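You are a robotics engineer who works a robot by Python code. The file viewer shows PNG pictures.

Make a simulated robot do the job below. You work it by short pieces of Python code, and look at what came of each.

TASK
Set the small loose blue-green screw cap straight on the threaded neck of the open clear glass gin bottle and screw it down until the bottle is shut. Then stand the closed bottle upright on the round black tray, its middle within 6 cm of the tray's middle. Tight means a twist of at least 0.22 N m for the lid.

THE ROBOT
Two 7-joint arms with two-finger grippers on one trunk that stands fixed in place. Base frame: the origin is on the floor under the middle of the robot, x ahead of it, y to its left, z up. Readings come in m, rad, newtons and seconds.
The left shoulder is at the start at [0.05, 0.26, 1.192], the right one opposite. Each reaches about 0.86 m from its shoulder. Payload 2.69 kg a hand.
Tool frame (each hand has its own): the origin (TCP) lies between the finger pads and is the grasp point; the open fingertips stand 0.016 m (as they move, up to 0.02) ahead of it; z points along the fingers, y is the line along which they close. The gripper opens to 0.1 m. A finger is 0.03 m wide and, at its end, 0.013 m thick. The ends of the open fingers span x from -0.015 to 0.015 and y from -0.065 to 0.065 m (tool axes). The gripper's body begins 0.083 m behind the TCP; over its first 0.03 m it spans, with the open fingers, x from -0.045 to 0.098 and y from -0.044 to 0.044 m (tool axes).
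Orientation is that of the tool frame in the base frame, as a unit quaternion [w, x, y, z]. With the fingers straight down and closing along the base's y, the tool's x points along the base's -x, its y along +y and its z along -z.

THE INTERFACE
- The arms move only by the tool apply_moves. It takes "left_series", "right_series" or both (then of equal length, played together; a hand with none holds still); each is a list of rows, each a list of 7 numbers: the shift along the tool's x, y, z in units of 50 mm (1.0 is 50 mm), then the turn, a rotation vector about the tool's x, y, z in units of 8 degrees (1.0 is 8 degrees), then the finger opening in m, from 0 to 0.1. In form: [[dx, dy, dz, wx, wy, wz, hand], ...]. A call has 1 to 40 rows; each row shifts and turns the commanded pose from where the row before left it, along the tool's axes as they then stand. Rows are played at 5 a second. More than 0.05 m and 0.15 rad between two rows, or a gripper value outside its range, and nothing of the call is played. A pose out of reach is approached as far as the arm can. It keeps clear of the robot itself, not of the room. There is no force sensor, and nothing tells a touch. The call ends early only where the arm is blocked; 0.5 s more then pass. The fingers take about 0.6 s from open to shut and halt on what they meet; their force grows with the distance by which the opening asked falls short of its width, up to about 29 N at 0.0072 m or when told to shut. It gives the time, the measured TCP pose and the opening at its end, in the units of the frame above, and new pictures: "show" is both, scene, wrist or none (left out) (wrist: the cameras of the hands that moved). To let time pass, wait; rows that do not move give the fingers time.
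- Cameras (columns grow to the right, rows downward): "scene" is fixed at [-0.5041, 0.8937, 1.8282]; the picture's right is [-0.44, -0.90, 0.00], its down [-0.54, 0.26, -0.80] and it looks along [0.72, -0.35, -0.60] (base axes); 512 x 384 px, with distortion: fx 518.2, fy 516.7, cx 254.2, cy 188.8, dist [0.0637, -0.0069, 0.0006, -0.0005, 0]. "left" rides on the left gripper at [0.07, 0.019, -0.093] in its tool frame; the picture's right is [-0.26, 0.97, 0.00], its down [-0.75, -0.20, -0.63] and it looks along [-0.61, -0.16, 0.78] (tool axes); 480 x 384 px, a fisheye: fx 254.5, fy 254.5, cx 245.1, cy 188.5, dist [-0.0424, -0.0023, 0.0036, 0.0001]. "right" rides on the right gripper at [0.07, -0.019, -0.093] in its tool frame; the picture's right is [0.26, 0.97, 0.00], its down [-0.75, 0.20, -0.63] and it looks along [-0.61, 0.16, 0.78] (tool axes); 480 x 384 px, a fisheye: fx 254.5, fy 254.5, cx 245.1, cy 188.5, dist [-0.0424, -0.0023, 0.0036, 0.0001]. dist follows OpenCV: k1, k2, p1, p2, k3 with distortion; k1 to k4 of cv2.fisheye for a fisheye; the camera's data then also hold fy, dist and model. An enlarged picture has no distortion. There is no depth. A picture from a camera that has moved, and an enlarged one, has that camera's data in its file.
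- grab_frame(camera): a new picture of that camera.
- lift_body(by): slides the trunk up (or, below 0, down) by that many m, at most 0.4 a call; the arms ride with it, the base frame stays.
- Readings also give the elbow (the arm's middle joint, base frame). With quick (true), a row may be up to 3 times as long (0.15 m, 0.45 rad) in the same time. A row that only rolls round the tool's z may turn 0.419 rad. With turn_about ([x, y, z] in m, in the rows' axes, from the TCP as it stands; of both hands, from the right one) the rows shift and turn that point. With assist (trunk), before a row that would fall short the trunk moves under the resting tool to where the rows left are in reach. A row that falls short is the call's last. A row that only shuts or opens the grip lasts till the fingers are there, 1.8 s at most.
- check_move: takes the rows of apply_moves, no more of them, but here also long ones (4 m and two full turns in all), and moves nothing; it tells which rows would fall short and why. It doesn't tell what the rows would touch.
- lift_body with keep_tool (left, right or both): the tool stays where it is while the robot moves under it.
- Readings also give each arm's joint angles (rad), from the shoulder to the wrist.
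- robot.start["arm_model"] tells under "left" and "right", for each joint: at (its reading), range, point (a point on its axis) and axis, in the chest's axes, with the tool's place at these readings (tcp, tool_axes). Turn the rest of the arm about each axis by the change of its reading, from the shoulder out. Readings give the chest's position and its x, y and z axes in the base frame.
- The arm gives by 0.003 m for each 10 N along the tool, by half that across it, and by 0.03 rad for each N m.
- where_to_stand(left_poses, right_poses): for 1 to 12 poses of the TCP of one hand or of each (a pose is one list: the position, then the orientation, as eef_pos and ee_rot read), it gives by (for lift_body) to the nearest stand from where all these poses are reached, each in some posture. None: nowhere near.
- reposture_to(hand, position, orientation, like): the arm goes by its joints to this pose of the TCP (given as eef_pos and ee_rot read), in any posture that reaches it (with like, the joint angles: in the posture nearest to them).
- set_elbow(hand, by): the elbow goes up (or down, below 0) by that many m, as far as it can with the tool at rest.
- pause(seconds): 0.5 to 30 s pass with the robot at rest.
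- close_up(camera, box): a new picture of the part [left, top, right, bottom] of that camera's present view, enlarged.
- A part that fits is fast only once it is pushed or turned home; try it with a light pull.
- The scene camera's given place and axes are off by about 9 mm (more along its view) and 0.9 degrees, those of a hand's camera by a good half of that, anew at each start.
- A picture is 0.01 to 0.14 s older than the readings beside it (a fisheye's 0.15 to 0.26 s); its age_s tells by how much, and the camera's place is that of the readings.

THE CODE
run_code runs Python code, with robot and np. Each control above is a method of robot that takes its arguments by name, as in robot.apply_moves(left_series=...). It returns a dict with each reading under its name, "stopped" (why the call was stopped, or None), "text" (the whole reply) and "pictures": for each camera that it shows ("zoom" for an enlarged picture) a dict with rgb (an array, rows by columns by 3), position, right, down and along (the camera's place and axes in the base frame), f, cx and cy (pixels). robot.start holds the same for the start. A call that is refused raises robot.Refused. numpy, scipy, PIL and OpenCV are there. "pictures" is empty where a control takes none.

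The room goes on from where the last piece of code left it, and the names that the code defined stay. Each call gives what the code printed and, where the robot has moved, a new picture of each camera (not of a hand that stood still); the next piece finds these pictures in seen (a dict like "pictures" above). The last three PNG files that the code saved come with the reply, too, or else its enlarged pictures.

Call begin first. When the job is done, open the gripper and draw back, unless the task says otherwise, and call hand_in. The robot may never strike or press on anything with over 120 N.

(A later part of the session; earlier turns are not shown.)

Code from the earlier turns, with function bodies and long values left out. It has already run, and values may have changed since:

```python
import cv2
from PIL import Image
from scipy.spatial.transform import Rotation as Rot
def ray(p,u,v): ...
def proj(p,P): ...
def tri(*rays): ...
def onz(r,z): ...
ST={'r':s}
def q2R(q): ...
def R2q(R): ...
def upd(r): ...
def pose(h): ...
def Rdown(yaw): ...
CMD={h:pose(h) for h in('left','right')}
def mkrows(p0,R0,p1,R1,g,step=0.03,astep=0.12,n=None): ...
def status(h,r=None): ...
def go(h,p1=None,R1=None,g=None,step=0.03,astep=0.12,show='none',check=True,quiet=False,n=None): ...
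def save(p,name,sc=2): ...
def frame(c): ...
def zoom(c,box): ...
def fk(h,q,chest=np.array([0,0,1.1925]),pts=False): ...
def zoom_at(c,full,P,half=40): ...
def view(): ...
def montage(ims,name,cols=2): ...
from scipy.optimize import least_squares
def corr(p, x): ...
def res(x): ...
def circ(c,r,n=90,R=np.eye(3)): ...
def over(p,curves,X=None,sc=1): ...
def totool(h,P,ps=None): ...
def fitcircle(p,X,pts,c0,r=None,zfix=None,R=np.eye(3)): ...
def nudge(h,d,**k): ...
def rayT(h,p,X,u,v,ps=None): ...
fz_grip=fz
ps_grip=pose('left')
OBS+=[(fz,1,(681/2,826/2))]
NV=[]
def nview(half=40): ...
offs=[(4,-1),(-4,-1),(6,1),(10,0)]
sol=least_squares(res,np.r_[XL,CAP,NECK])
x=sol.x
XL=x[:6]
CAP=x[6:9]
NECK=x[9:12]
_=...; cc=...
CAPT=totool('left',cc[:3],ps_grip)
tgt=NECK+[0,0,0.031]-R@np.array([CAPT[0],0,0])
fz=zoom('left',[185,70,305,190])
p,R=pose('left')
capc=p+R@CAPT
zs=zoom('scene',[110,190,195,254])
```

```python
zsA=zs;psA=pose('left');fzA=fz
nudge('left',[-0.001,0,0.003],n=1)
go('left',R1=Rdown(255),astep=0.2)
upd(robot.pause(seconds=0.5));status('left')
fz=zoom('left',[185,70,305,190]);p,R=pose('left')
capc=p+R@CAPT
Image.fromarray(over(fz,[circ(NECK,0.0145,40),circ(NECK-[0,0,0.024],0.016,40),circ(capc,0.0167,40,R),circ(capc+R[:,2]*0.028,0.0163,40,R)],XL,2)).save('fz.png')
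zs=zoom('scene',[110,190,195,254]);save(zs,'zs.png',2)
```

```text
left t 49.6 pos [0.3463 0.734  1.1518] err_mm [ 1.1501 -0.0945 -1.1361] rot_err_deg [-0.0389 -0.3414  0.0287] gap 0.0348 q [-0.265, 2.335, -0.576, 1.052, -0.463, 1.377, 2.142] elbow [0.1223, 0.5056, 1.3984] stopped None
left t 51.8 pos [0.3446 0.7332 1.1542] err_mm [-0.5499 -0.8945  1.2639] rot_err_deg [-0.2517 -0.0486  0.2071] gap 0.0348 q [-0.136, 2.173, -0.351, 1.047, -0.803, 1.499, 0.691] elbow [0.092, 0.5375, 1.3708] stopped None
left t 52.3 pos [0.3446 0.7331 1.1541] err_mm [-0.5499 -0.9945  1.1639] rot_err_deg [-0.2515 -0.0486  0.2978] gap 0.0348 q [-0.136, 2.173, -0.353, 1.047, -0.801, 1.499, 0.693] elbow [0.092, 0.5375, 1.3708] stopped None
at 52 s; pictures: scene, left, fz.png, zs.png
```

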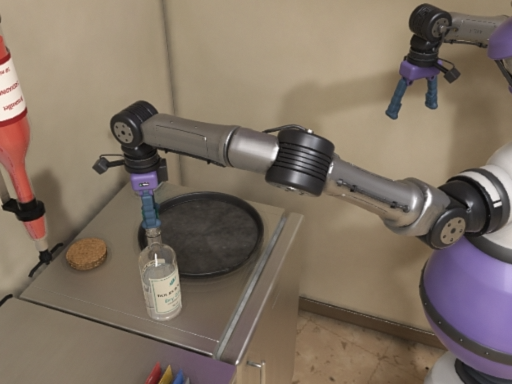

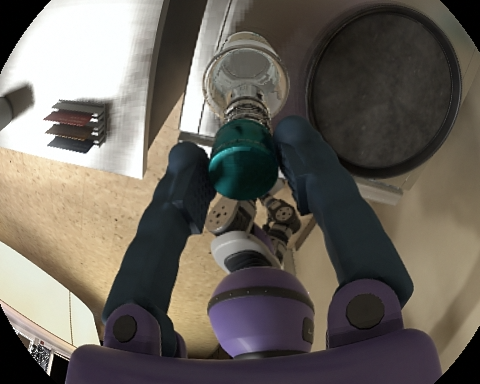

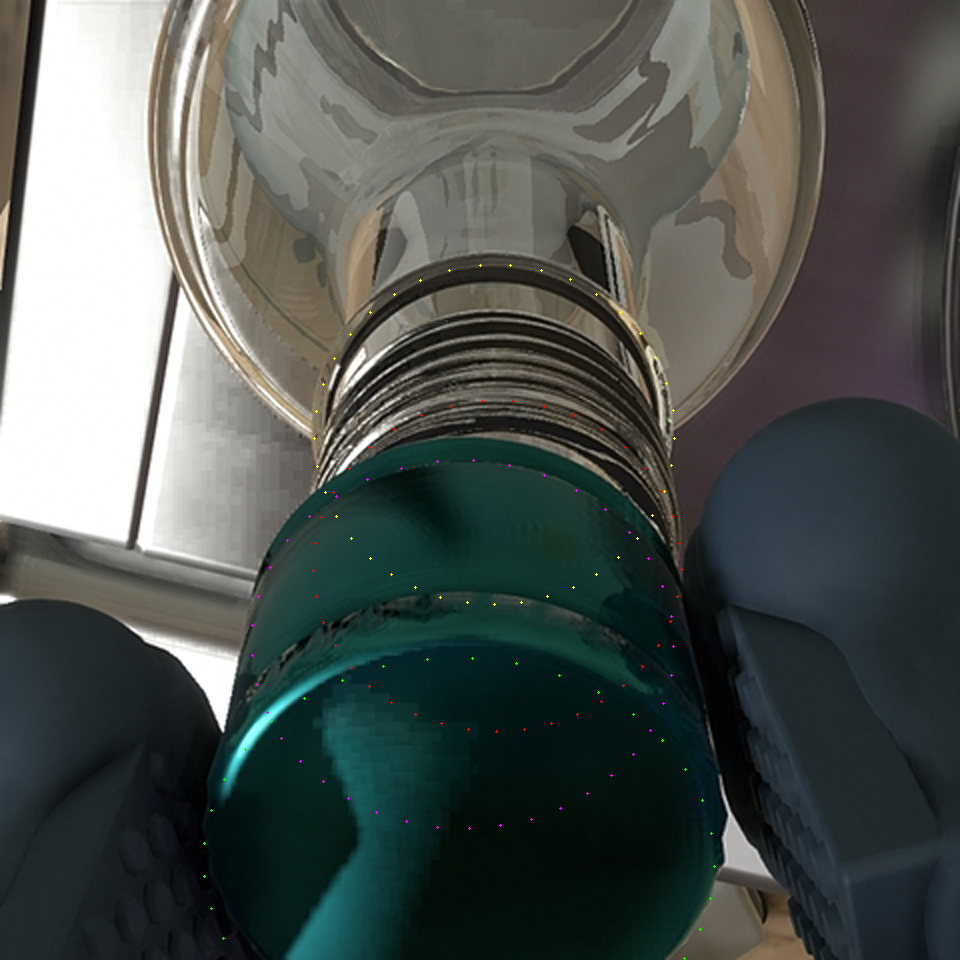

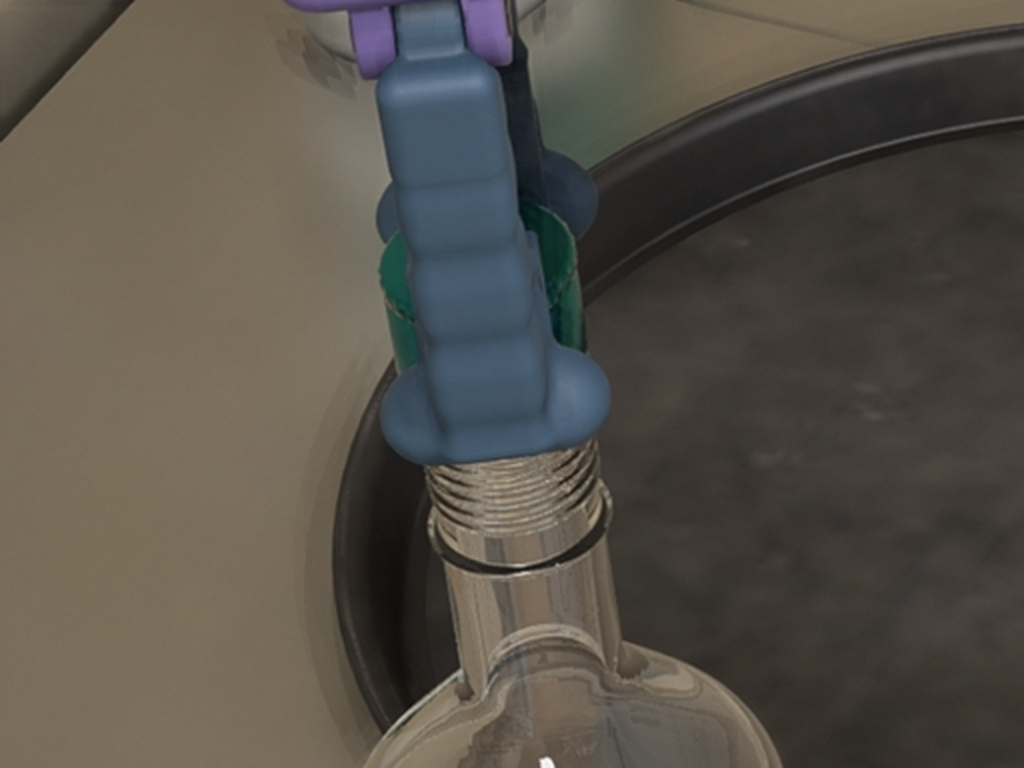

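```python
r_=robot.close_up(camera='left',box=[185,70,305,190]);print([k for k in r_.keys()],r_['text'])
NECK=np.array([0.3473,0.7335,1.119]);CAPT=np.array([0.001,0,-0.003])
def servo(h,tgt,tol=0.0007,n=4,gain=0.8,axes=(1,1,1)):
    for i in range(n):
        upd(robot.pause(seconds=0.5))
        e=(np.array(tgt)-pose(h)[0])*np.array(axes)
        if np.linalg.norm(e)<tol: break
        nudge(h,e*gain,n=1,quiet=True,check=False)
    upd(robot.pause(seconds=0.5));status(h);print('   to target mm',(np.array(tgt)-pose(h)[0])*1000)
go('left',CMD['left'][0]+[0.002,0,0],Rdown(370),astep=0.2)
R=CMD['left'][1];tgt=NECK+[0,0,0.028]-R@np.array([CAPT[0],0,0]);print(tgt)
servo('left',tgt)
def look():
    a=zoom('left',[185,70,305,190]);b=zoom('scene',[110,190,195,254]);save(a,'fz.png',2);save(b,'zs.png',2);return a,b
fz,zs=look()
```

```text
['stopped', 'text', '3.58 times; it has an f, cx and cy of its own', 'pictures'] 3.58 times; it has an f, cx and cy of its own
left t 55.0 pos [0.3487 0.7325 1.1533] err_mm [ 1.5501 -1.5945  0.3639] rot_err_deg [ 0.01   -0.1142  0.0983] gap 0.0348 q [-0.309, 2.379, -0.628, 1.051, -0.368, 1.361, 2.503] elbow [0.136, 0.4966, 1.4038] stopped None
[0.3483 0.7337 1.147 ]
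left t 59.4 pos [0.3474 0.7362 1.1461] err_mm [ 0.5387 -1.4102  0.7639] rot_err_deg [ 0.    0.   -0.13] gap 0.0348 q [-0.318, 2.365, -0.628, 1.045, -0.372, 1.351, 2.494] elbow [0.1337, 0.499, 1.4044] stopped None
   to target mm [ 0.8848 -2.5264  0.9   ]
at 59 s; pictures: scene, left, fz.png, zs.png
```

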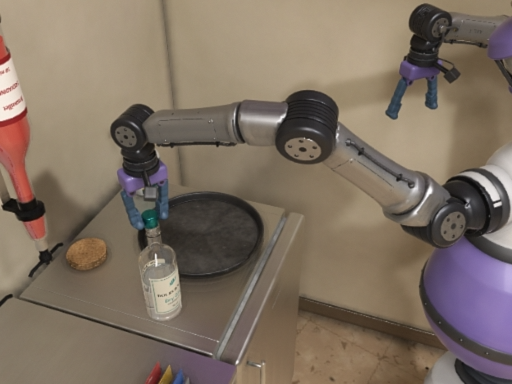

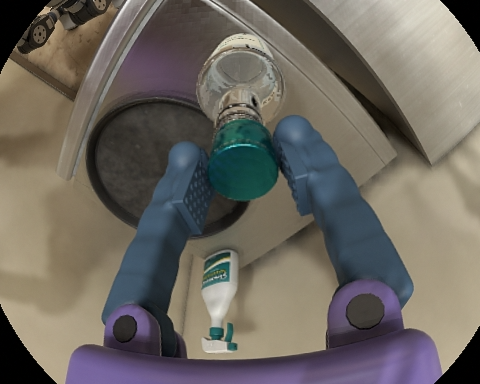

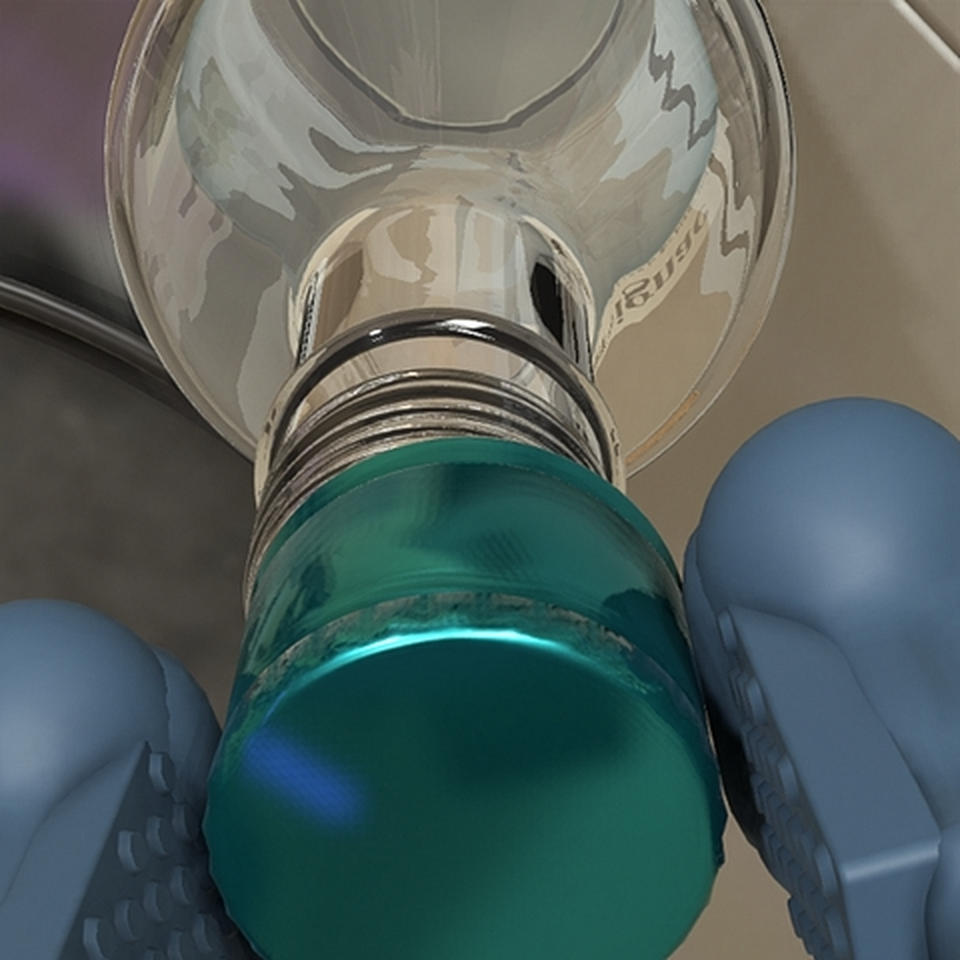

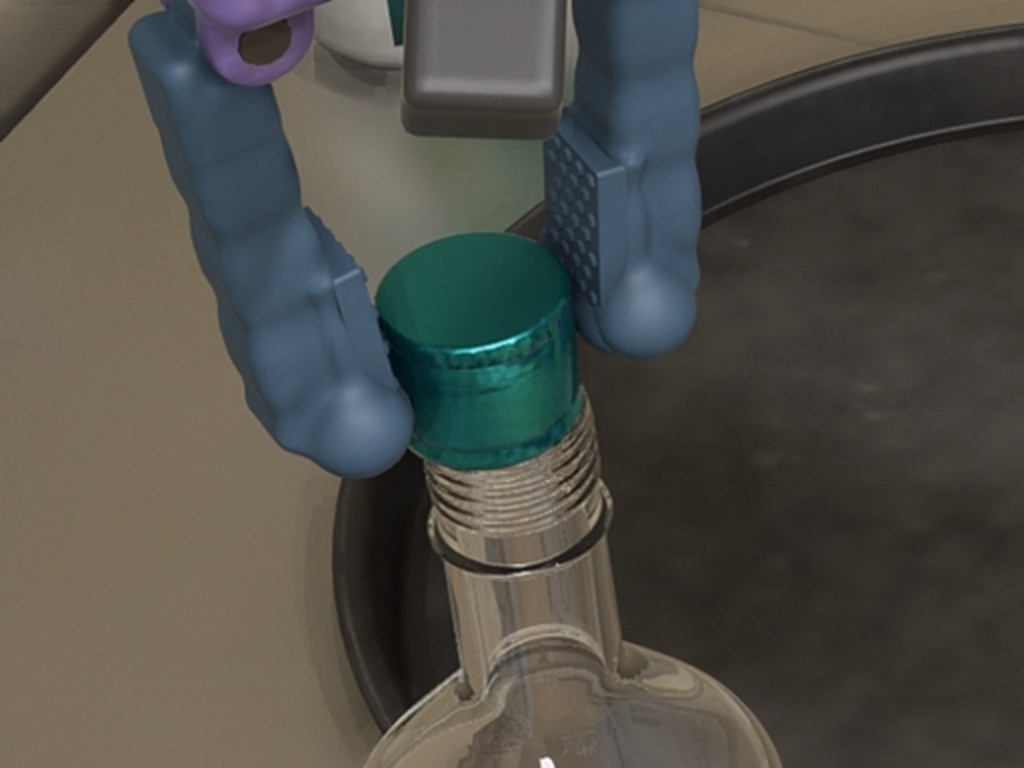

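```python
def creep(h,tgt,tol=0.0006,n=12,mx=0.0007,axes=(1,1,1),verbose=True):
    for i in range(n):
        e=(np.array(tgt)-pose(h)[0])*np.array(axes)
        if verbose: print('  e',e*1000)
        if np.all(np.abs(e)<tol): break
        st=np.clip(e*0.5,-mx,mx)*(np.abs(e)>tol*0.7)
        nudge(h,st,n=1,quiet=True,check=False)
        upd(robot.pause(seconds=0.5))
    status(h)
nudge('left',[0,-0.001,0.002],n=1)
creep('left',tgt,axes=(1,1,0))
fz,zs=look()
```

```text
left t 59.9 pos [0.3465 0.7348 1.1474] err_mm [-0.3613 -1.8102  0.0639] rot_err_deg [ 0.    0.   -0.13] gap 0.0348 q [-0.312, 2.368, -0.63, 1.049, -0.372, 1.353, 2.496] elbow [0.135, 0.496, 1.4056] stopped None
  e [ 1.7848 -1.1264 -0.    ]
  e [ 1.5848 -1.4264 -0.    ]
  e [-0.7152 -0.8264  0.    ]
  e [ 0.1848 -0.1264  0.    ]
left t 62.9 pos [0.3481 0.7338 1.1465] err_mm [ 0.1963 -1.1338 -0.8361] rot_err_deg [ 0.    0.   -0.13] gap 0.0348 q [-0.314, 2.372, -0.628, 1.054, -0.37, 1.349, 2.499] elbow [0.1352, 0.4988, 1.4046] stopped None
at 63 s; pictures: scene, fz.png, zs.png
```

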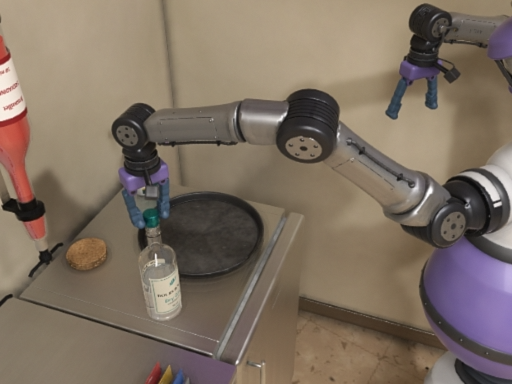

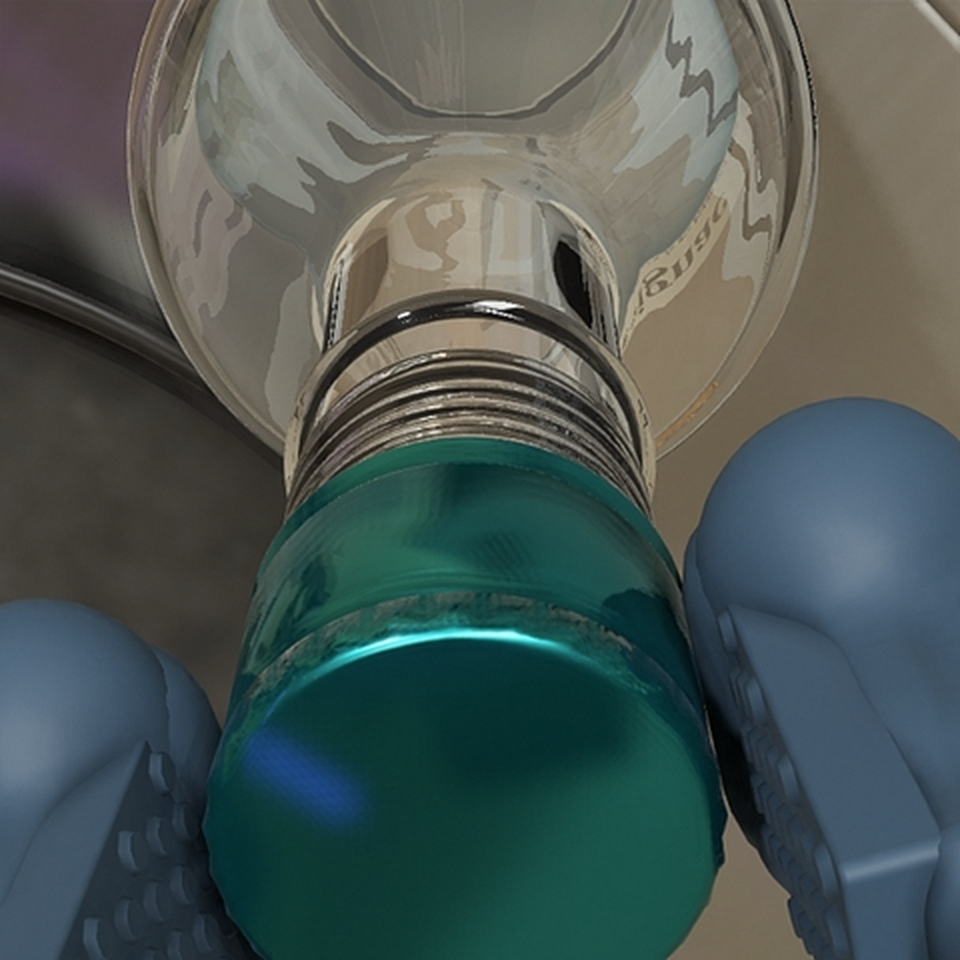

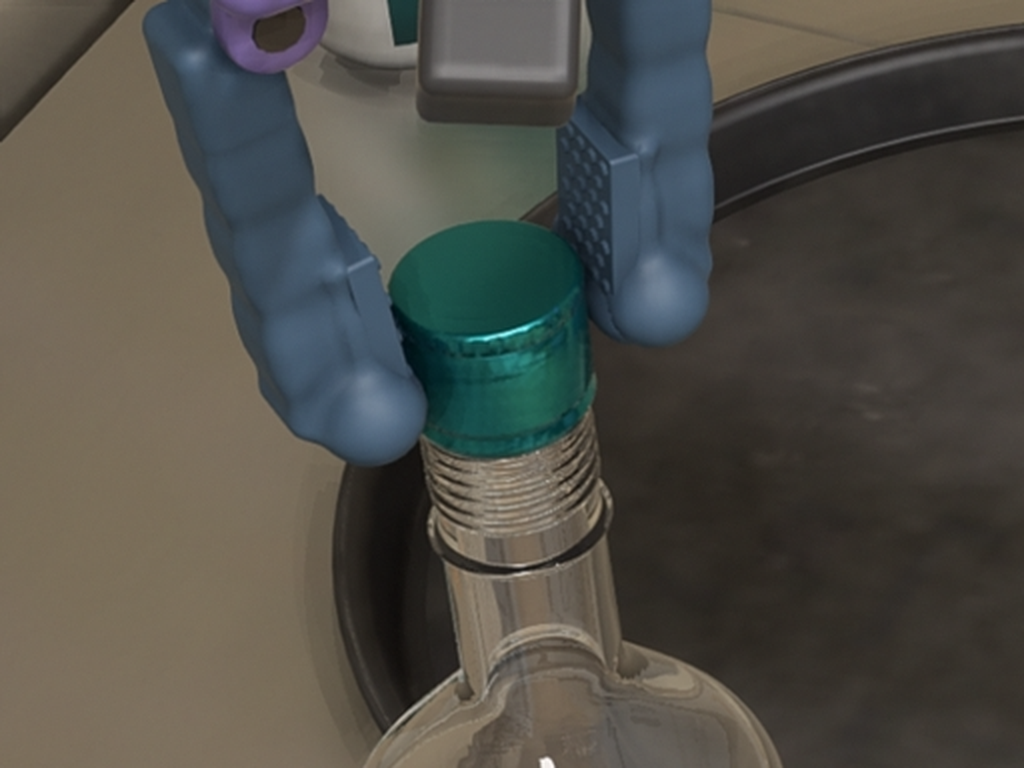

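```python
def descend(h,xy,n,dz=0.0015,mx=0.0006):
    for i in range(n):
        e=np.array(xy[:2])-pose(h)[0][:2]
        st=np.clip(e*0.5,-mx,mx)*(np.abs(e)>0.0004)
        nudge(h,[st[0],st[1],-dz],n=1,quiet=True,check=False)
        upd(robot.pause(seconds=0.5))
        p=pose(h)[0];print('cmd z %.4f'%CMD[h][0][2],'pos',p,'lag mm %.1f'%((p[2]-CMD[h][0][2])*1000),'gap',ST['r'][h+'_finger_gap'])
descend('left',tgt,6)
fz,zs=look()
```

```text
cmd z 1.1458 pos [0.3482 0.7331 1.1459] lag mm 0.1 gap 0.0348
cmd z 1.1443 pos [0.348  0.7327 1.1447] lag mm 0.4 gap 0.0348
cmd z 1.1428 pos [0.3491 0.7351 1.1433] lag mm 0.5 gap 0.0348
cmd z 1.1413 pos [0.3486 0.7345 1.1437] lag mm 2.4 gap 0.0348
cmd z 1.1398 pos [0.3485 0.7344 1.1392] lag mm -0.6 gap 0.0348
cmd z 1.1383 pos [0.3484 0.734  1.1377] lag mm -0.6 gap 0.0348
at 69 s; pictures: scene, left, fz.png, zs.png
```

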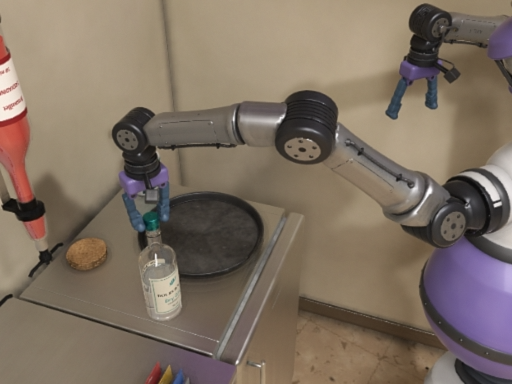

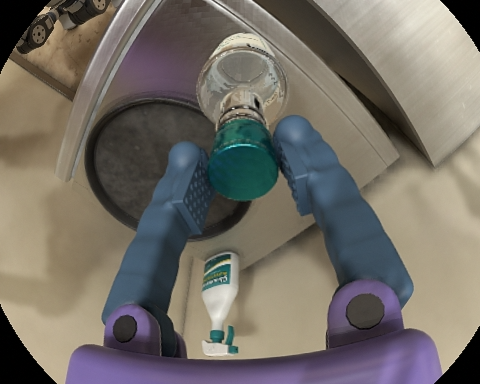

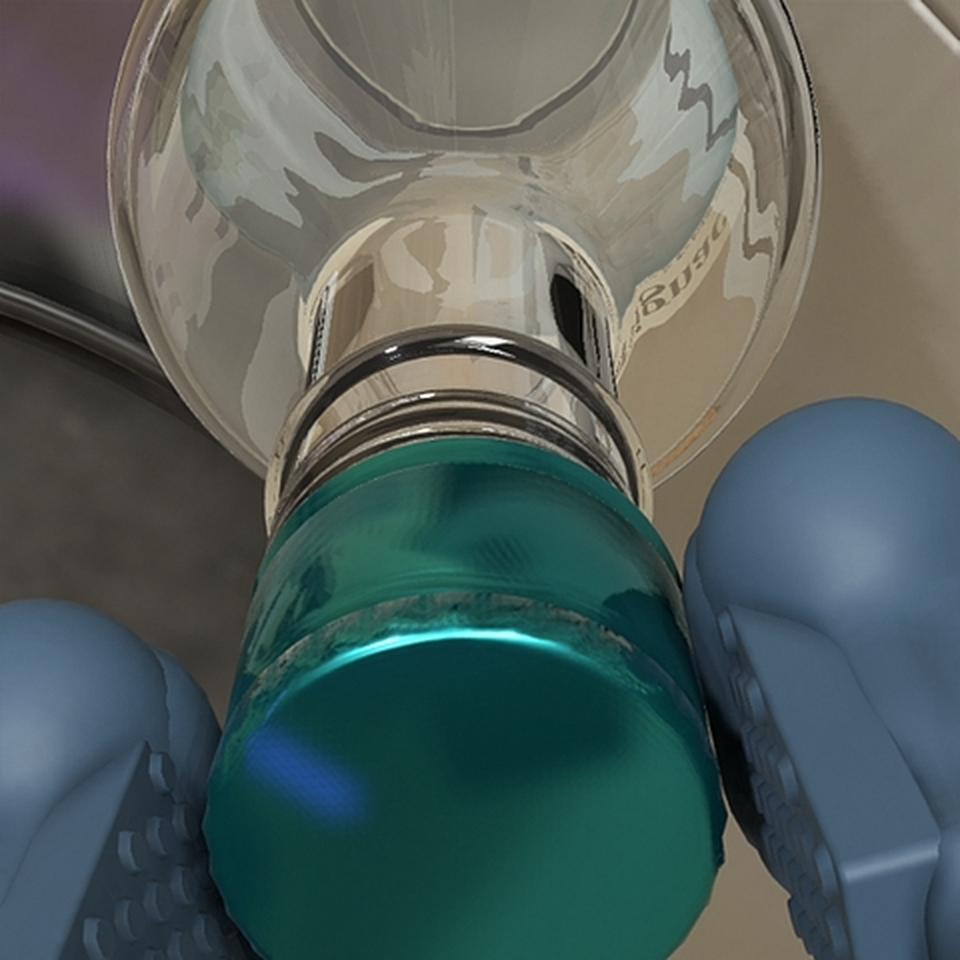

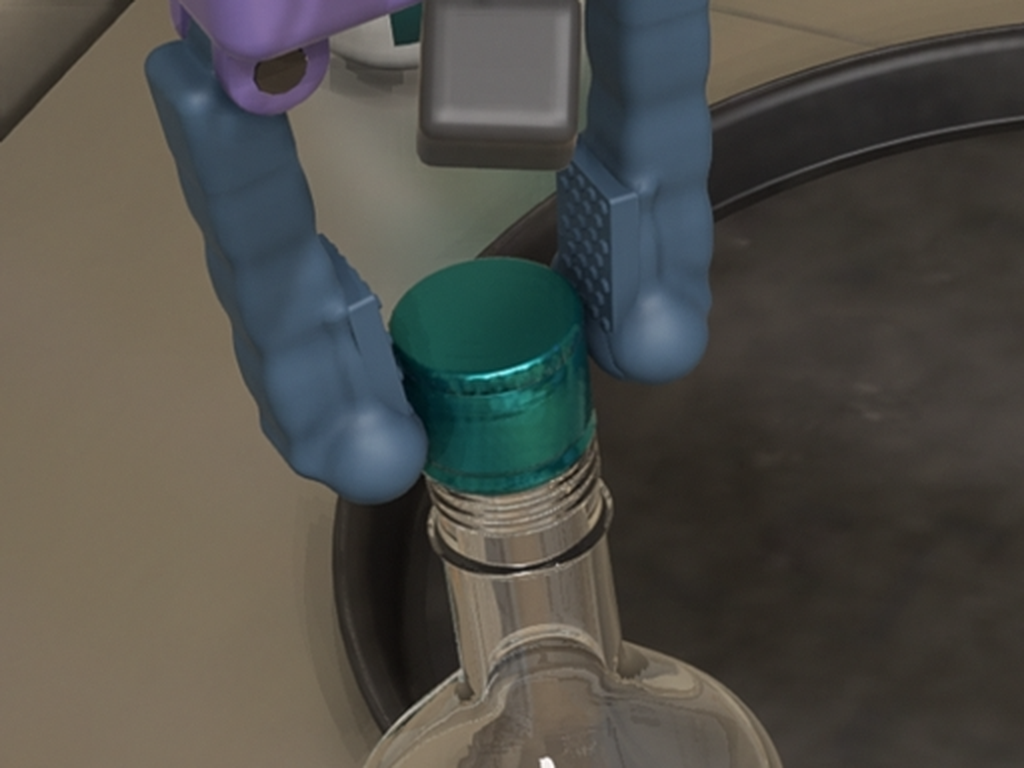

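```python
tgt[1]=0.7333
descend('left',tgt,6,mx=0.0004)
fz,zs=look()
```

```text
cmd z 1.1368 pos [0.3476 0.7334 1.1373] lag mm 0.5 gap 0.0348
cmd z 1.1353 pos [0.3483 0.7342 1.1355] lag mm 0.2 gap 0.0348
cmd z 1.1338 pos [0.3488 0.7336 1.1338] lag mm -0.0 gap 0.0348
cmd z 1.1323 pos [0.3484 0.734  1.1325] lag mm 0.2 gap 0.0348
cmd z 1.1308 pos [0.3472 0.7328 1.1311] lag mm 0.3 gap 0.0348
cmd z 1.1293 pos [0.3483 0.7333 1.1288] lag mm -0.5 gap 0.0348
at 75 s; pictures: scene, left, fz.png, zs.png
```

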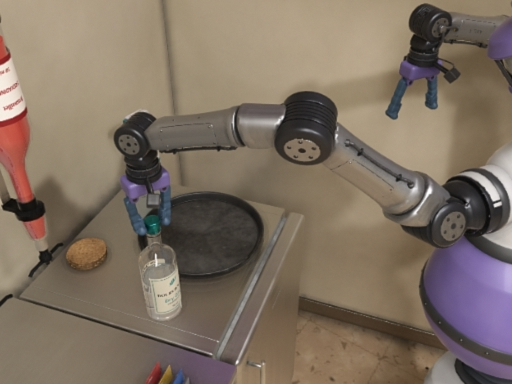

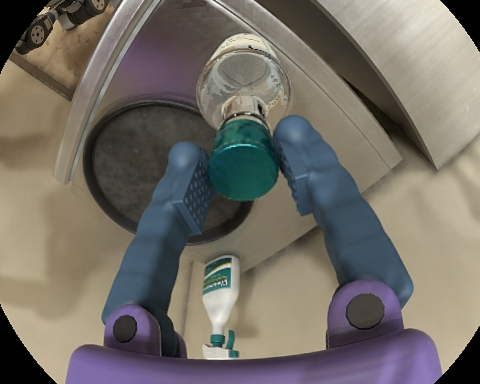

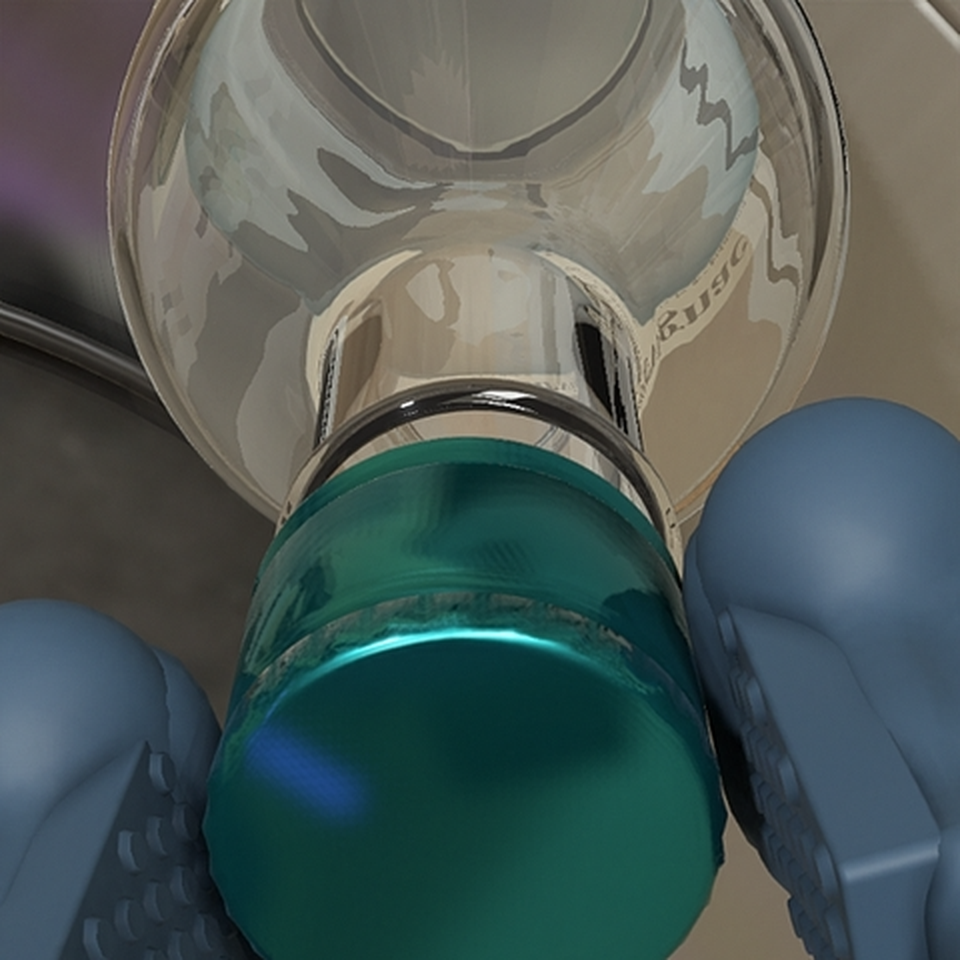

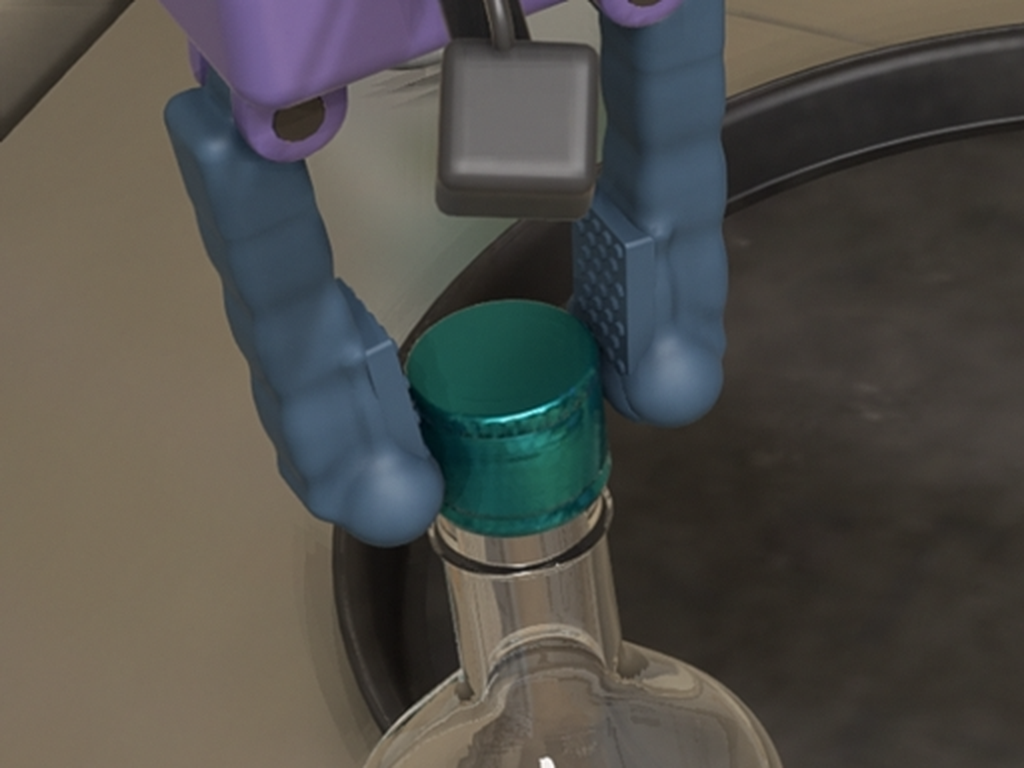

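```python
tgt[1]=0.7336
for i in range(7):
    descend('left',tgt,1,dz=0.001,mx=0.0003)
    if pose('left')[0][2]-CMD['left'][0][2]>0.0022: break
fz,zs=look()
```

```text
cmd z 1.1283 pos [0.3484 0.7333 1.1289] lag mm 0.6 gap 0.0348
cmd z 1.1273 pos [0.3487 0.7326 1.1267] lag mm -0.6 gap 0.0348
cmd z 1.1263 pos [0.3479 0.7329 1.1254] lag mm -0.9 gap 0.0348
cmd z 1.1253 pos [0.3479 0.7321 1.1242] lag mm -1.1 gap 0.0348
cmd z 1.1243 pos [0.3475 0.7324 1.1242] lag mm -0.1 gap 0.0348
cmd z 1.1233 pos [0.3477 0.7323 1.1242] lag mm 0.9 gap 0.0348
cmd z 1.1223 pos [0.3481 0.7325 1.1241] lag mm 1.8 gap 0.0348
at 81 s; pictures: scene, left, fz.png, zs.png
```

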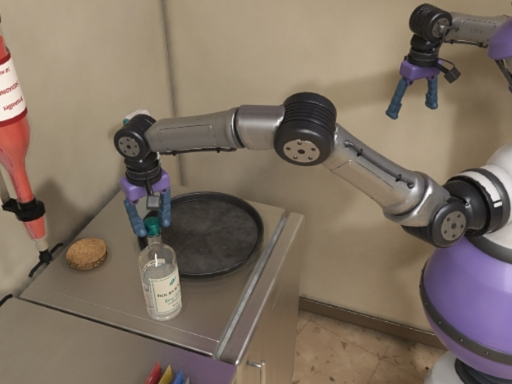

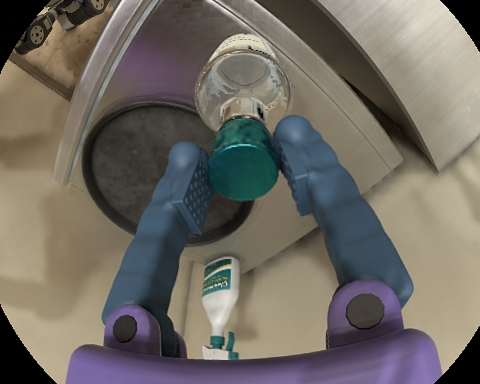

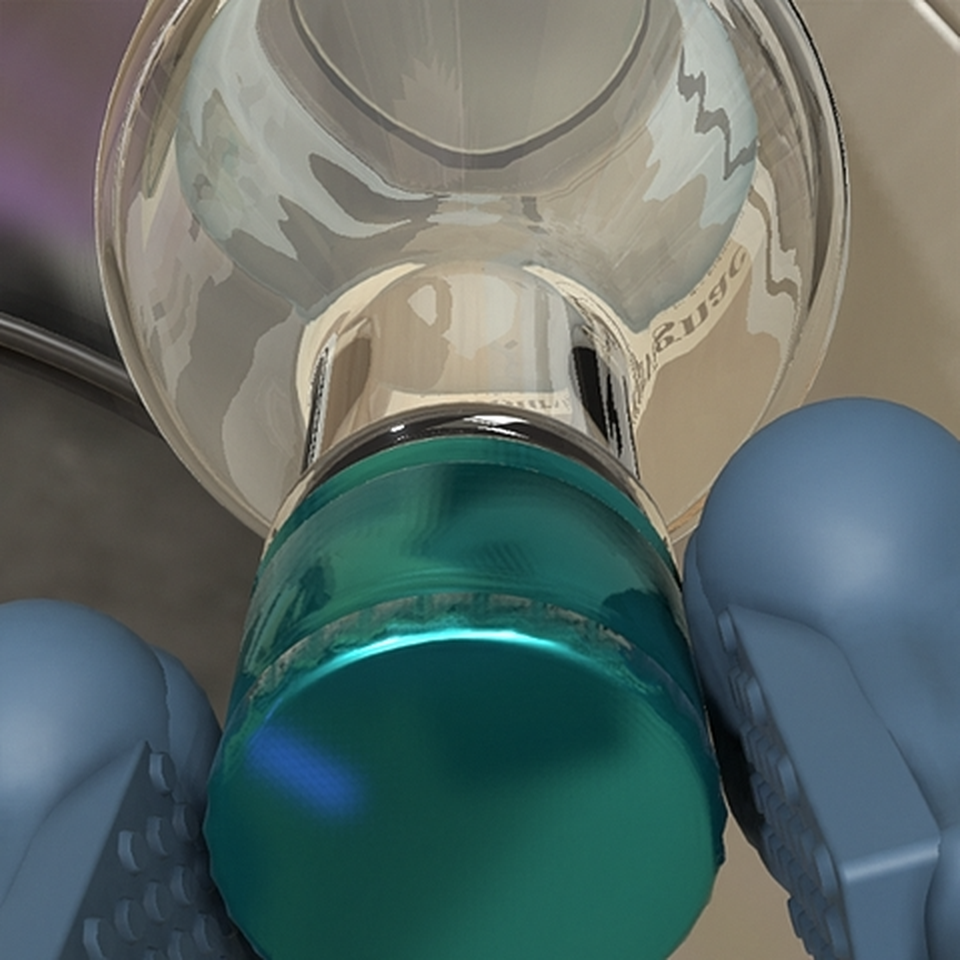

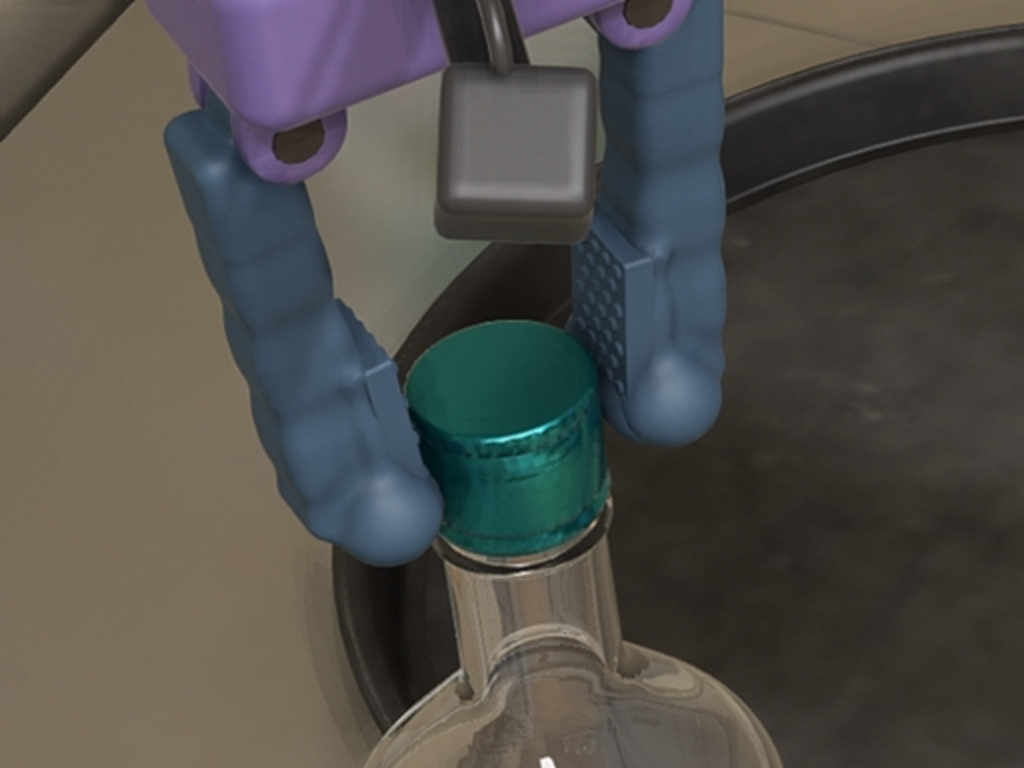

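```python
BOX=[100,205,260,325]
lab0=zoom('scene',BOX)
YAW=[370]
def screw(deg,dz,xyc=True):
    y0=YAW[0];y1=y0-deg
    R0=Rdown(y0);R1=Rdown(y1)
    d=(R0-R1)@np.array([CAPT[0],0,0])
    e=(AX[:2]-(pose('left')[0]+R0@np.array([CAPT[0],0,0]))[:2])
    st=np.clip(e*0.4,-0.0004,0.0004)*(np.abs(e)>0.0005) if xyc else np.zeros(2)
    go('left',CMD['left'][0]+d+[st[0],st[1],-dz],R1,astep=0.13,quiet=True,check=False);YAW[0]=y1
    upd(robot.pause(seconds=0.5))
    p,R=pose('left');print('yaw',y1,'cap axis',(p+R@np.array([CAPT[0],0,0]))[:2],'z %.4f lag %.1f'%(p[2],(p[2]-CMD['left'][0][2])*1000),'rot_err',np.degrees(Rot.from_matrix(R@R1.T).as_rotvec()),'gap',ST['r']['left_finger_gap'],'q7',ST['r']['left_joint angles'][6])
AX=np.array([0.3471,0.7326])
for i in range(3): screw(30,0.0002)
lab=zoom('scene',BOX);montage([lab0,lab],'m1.png')
fz,zs=look()
```

```text
yaw 340 cap axis [0.3471 0.7321] z 1.1238 lag 1.7 rot_err [-0.0199 -0.1128  0.4352] gap 0.0339 q7 2.058
yaw 310 cap axis [0.3477 0.7332] z 1.1240 lag 2.1 rot_err [-0.2006 -0.1592  0.0977] gap 0.0339 q7 1.588
yaw 280 cap axis [0.3469 0.7325] z 1.1235 lag 1.8 rot_err [-0.1614 -0.0141 -0.0219] gap 0.0339 q7 1.115
at 87 s; pictures: scene, left, m1.png, fz.png, zs.png
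```

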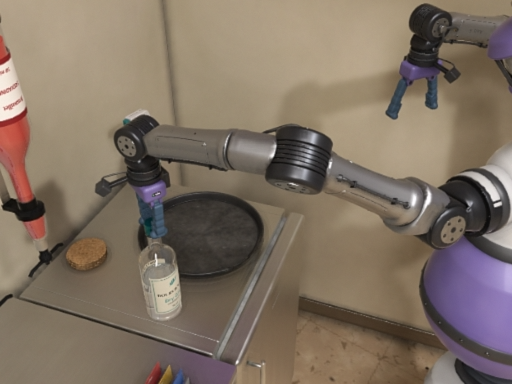

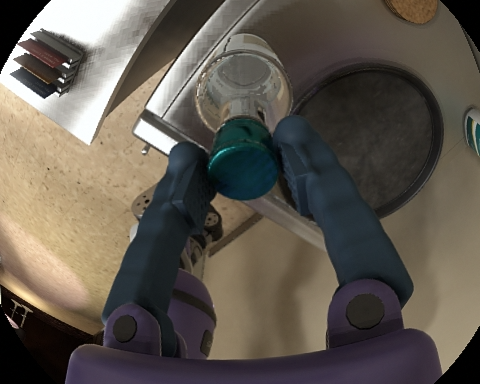

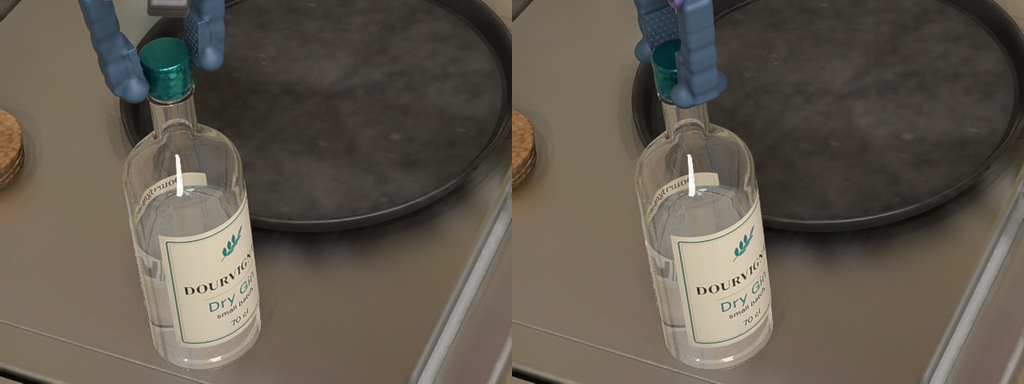

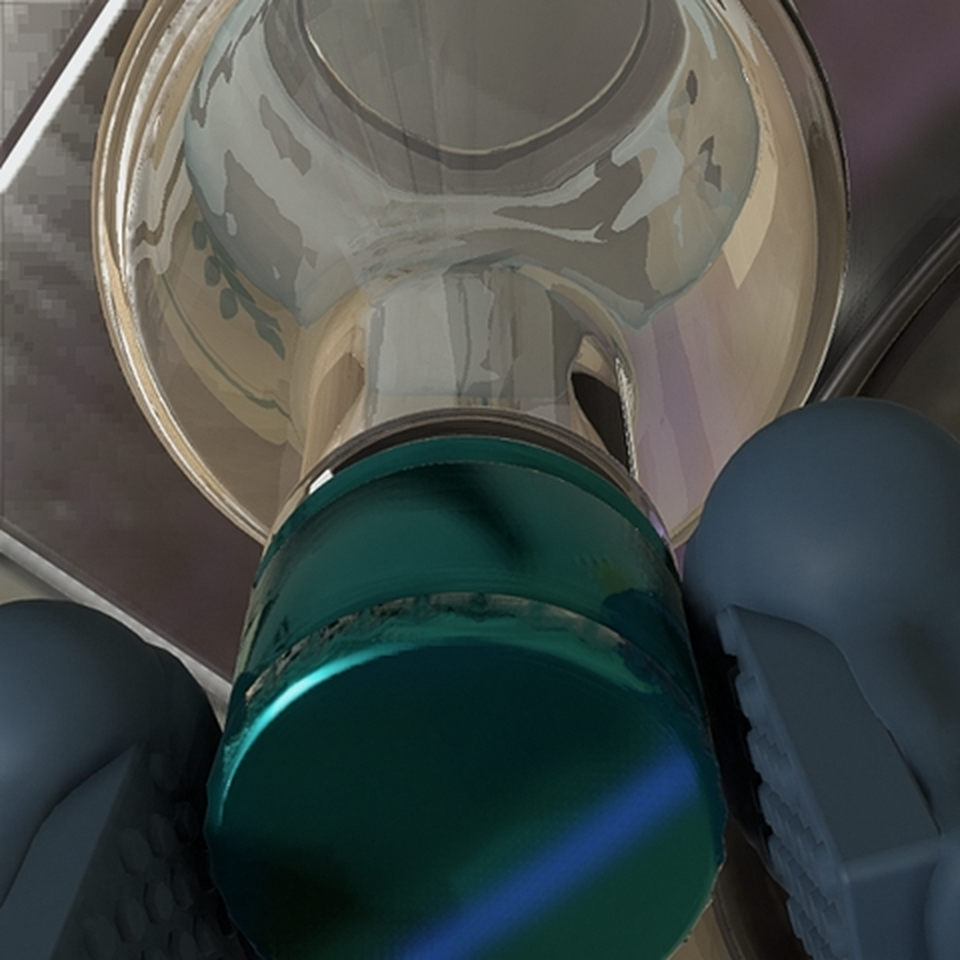

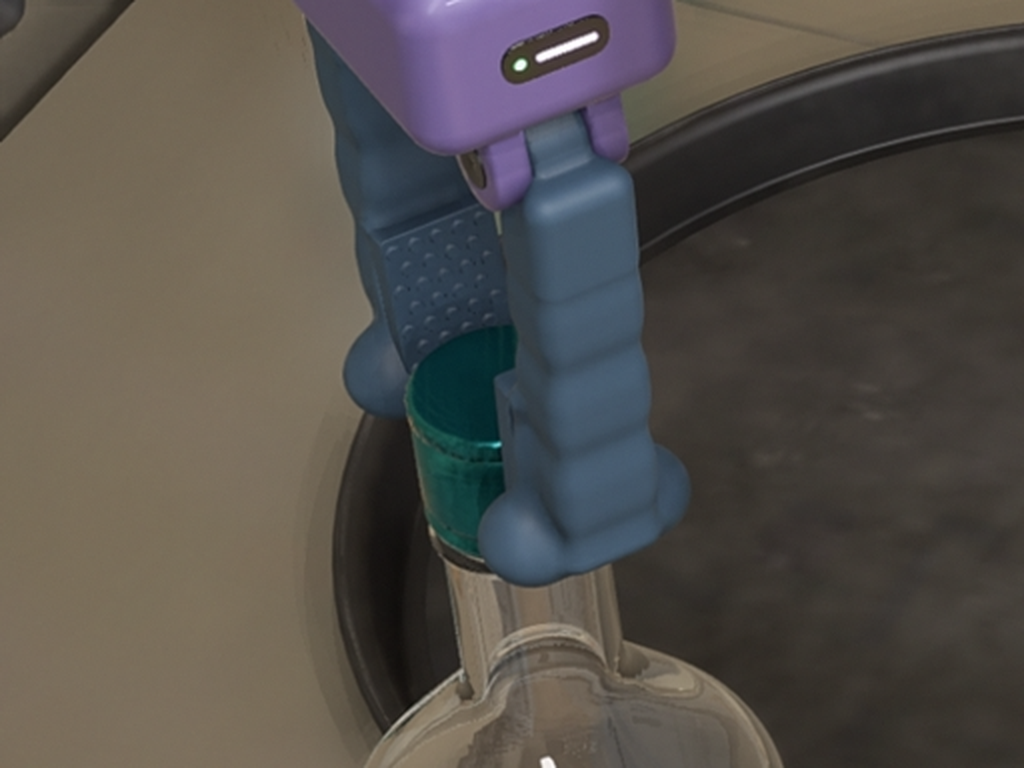

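```python
def labshift(im,ref=lab0):
    g=lambda a:cv2.cvtColor(a['rgb'],cv2.COLOR_RGB2GRAY).astype(np.float32)
    T=g(ref)[262:305,185:232];res_=cv2.matchTemplate(g(im)[230:340,130:280],T,cv2.TM_CCOEFF_NORMED)
    _,mv,_,ml=cv2.minMaxLoc(res_);return ml[0]+130-185,ml[1]+230-262,round(mv,2)
for i in range(8):
    screw(30,0.00022)
    lab=zoom('scene',BOX);sh=labshift(lab);print('   label',sh)
    if abs(sh[0])>2 or abs(sh[1])>2 or sh[2]<0.8: break
montage([lab0,lab],'m1.png')
fz,zs=look()
```

```text
yaw 250 cap axis [0.3464 0.7339] z 1.1221 lag 0.6 rot_err [-0.319   0.0563  0.3031] gap 0.0339 q7 0.635
   label (-1, 0, 0.88)
yaw 220 cap axis [0.3464 0.7333] z 1.1217 lag 0.4 rot_err [-0.1861  0.1762  0.2403] gap 0.0339 q7 0.147
   label (-1, 0, 0.89)
yaw 190 cap axis [0.348  0.7324] z 1.1229 lag 1.8 rot_err [0.1142 0.01   0.0983] gap 0.0339 q7 -0.347
   label (-1, 0, 0.93)
yaw 160 cap axis [0.3472 0.7322] z 1.1217 lag 0.8 rot_err [-0.2853 -0.2987 -0.0359] gap 0.0339 q7 -0.852
   label (-3, 1, 0.79)
at 94 s; pictures: scene, left, m1.png, fz.png, zs.png
```

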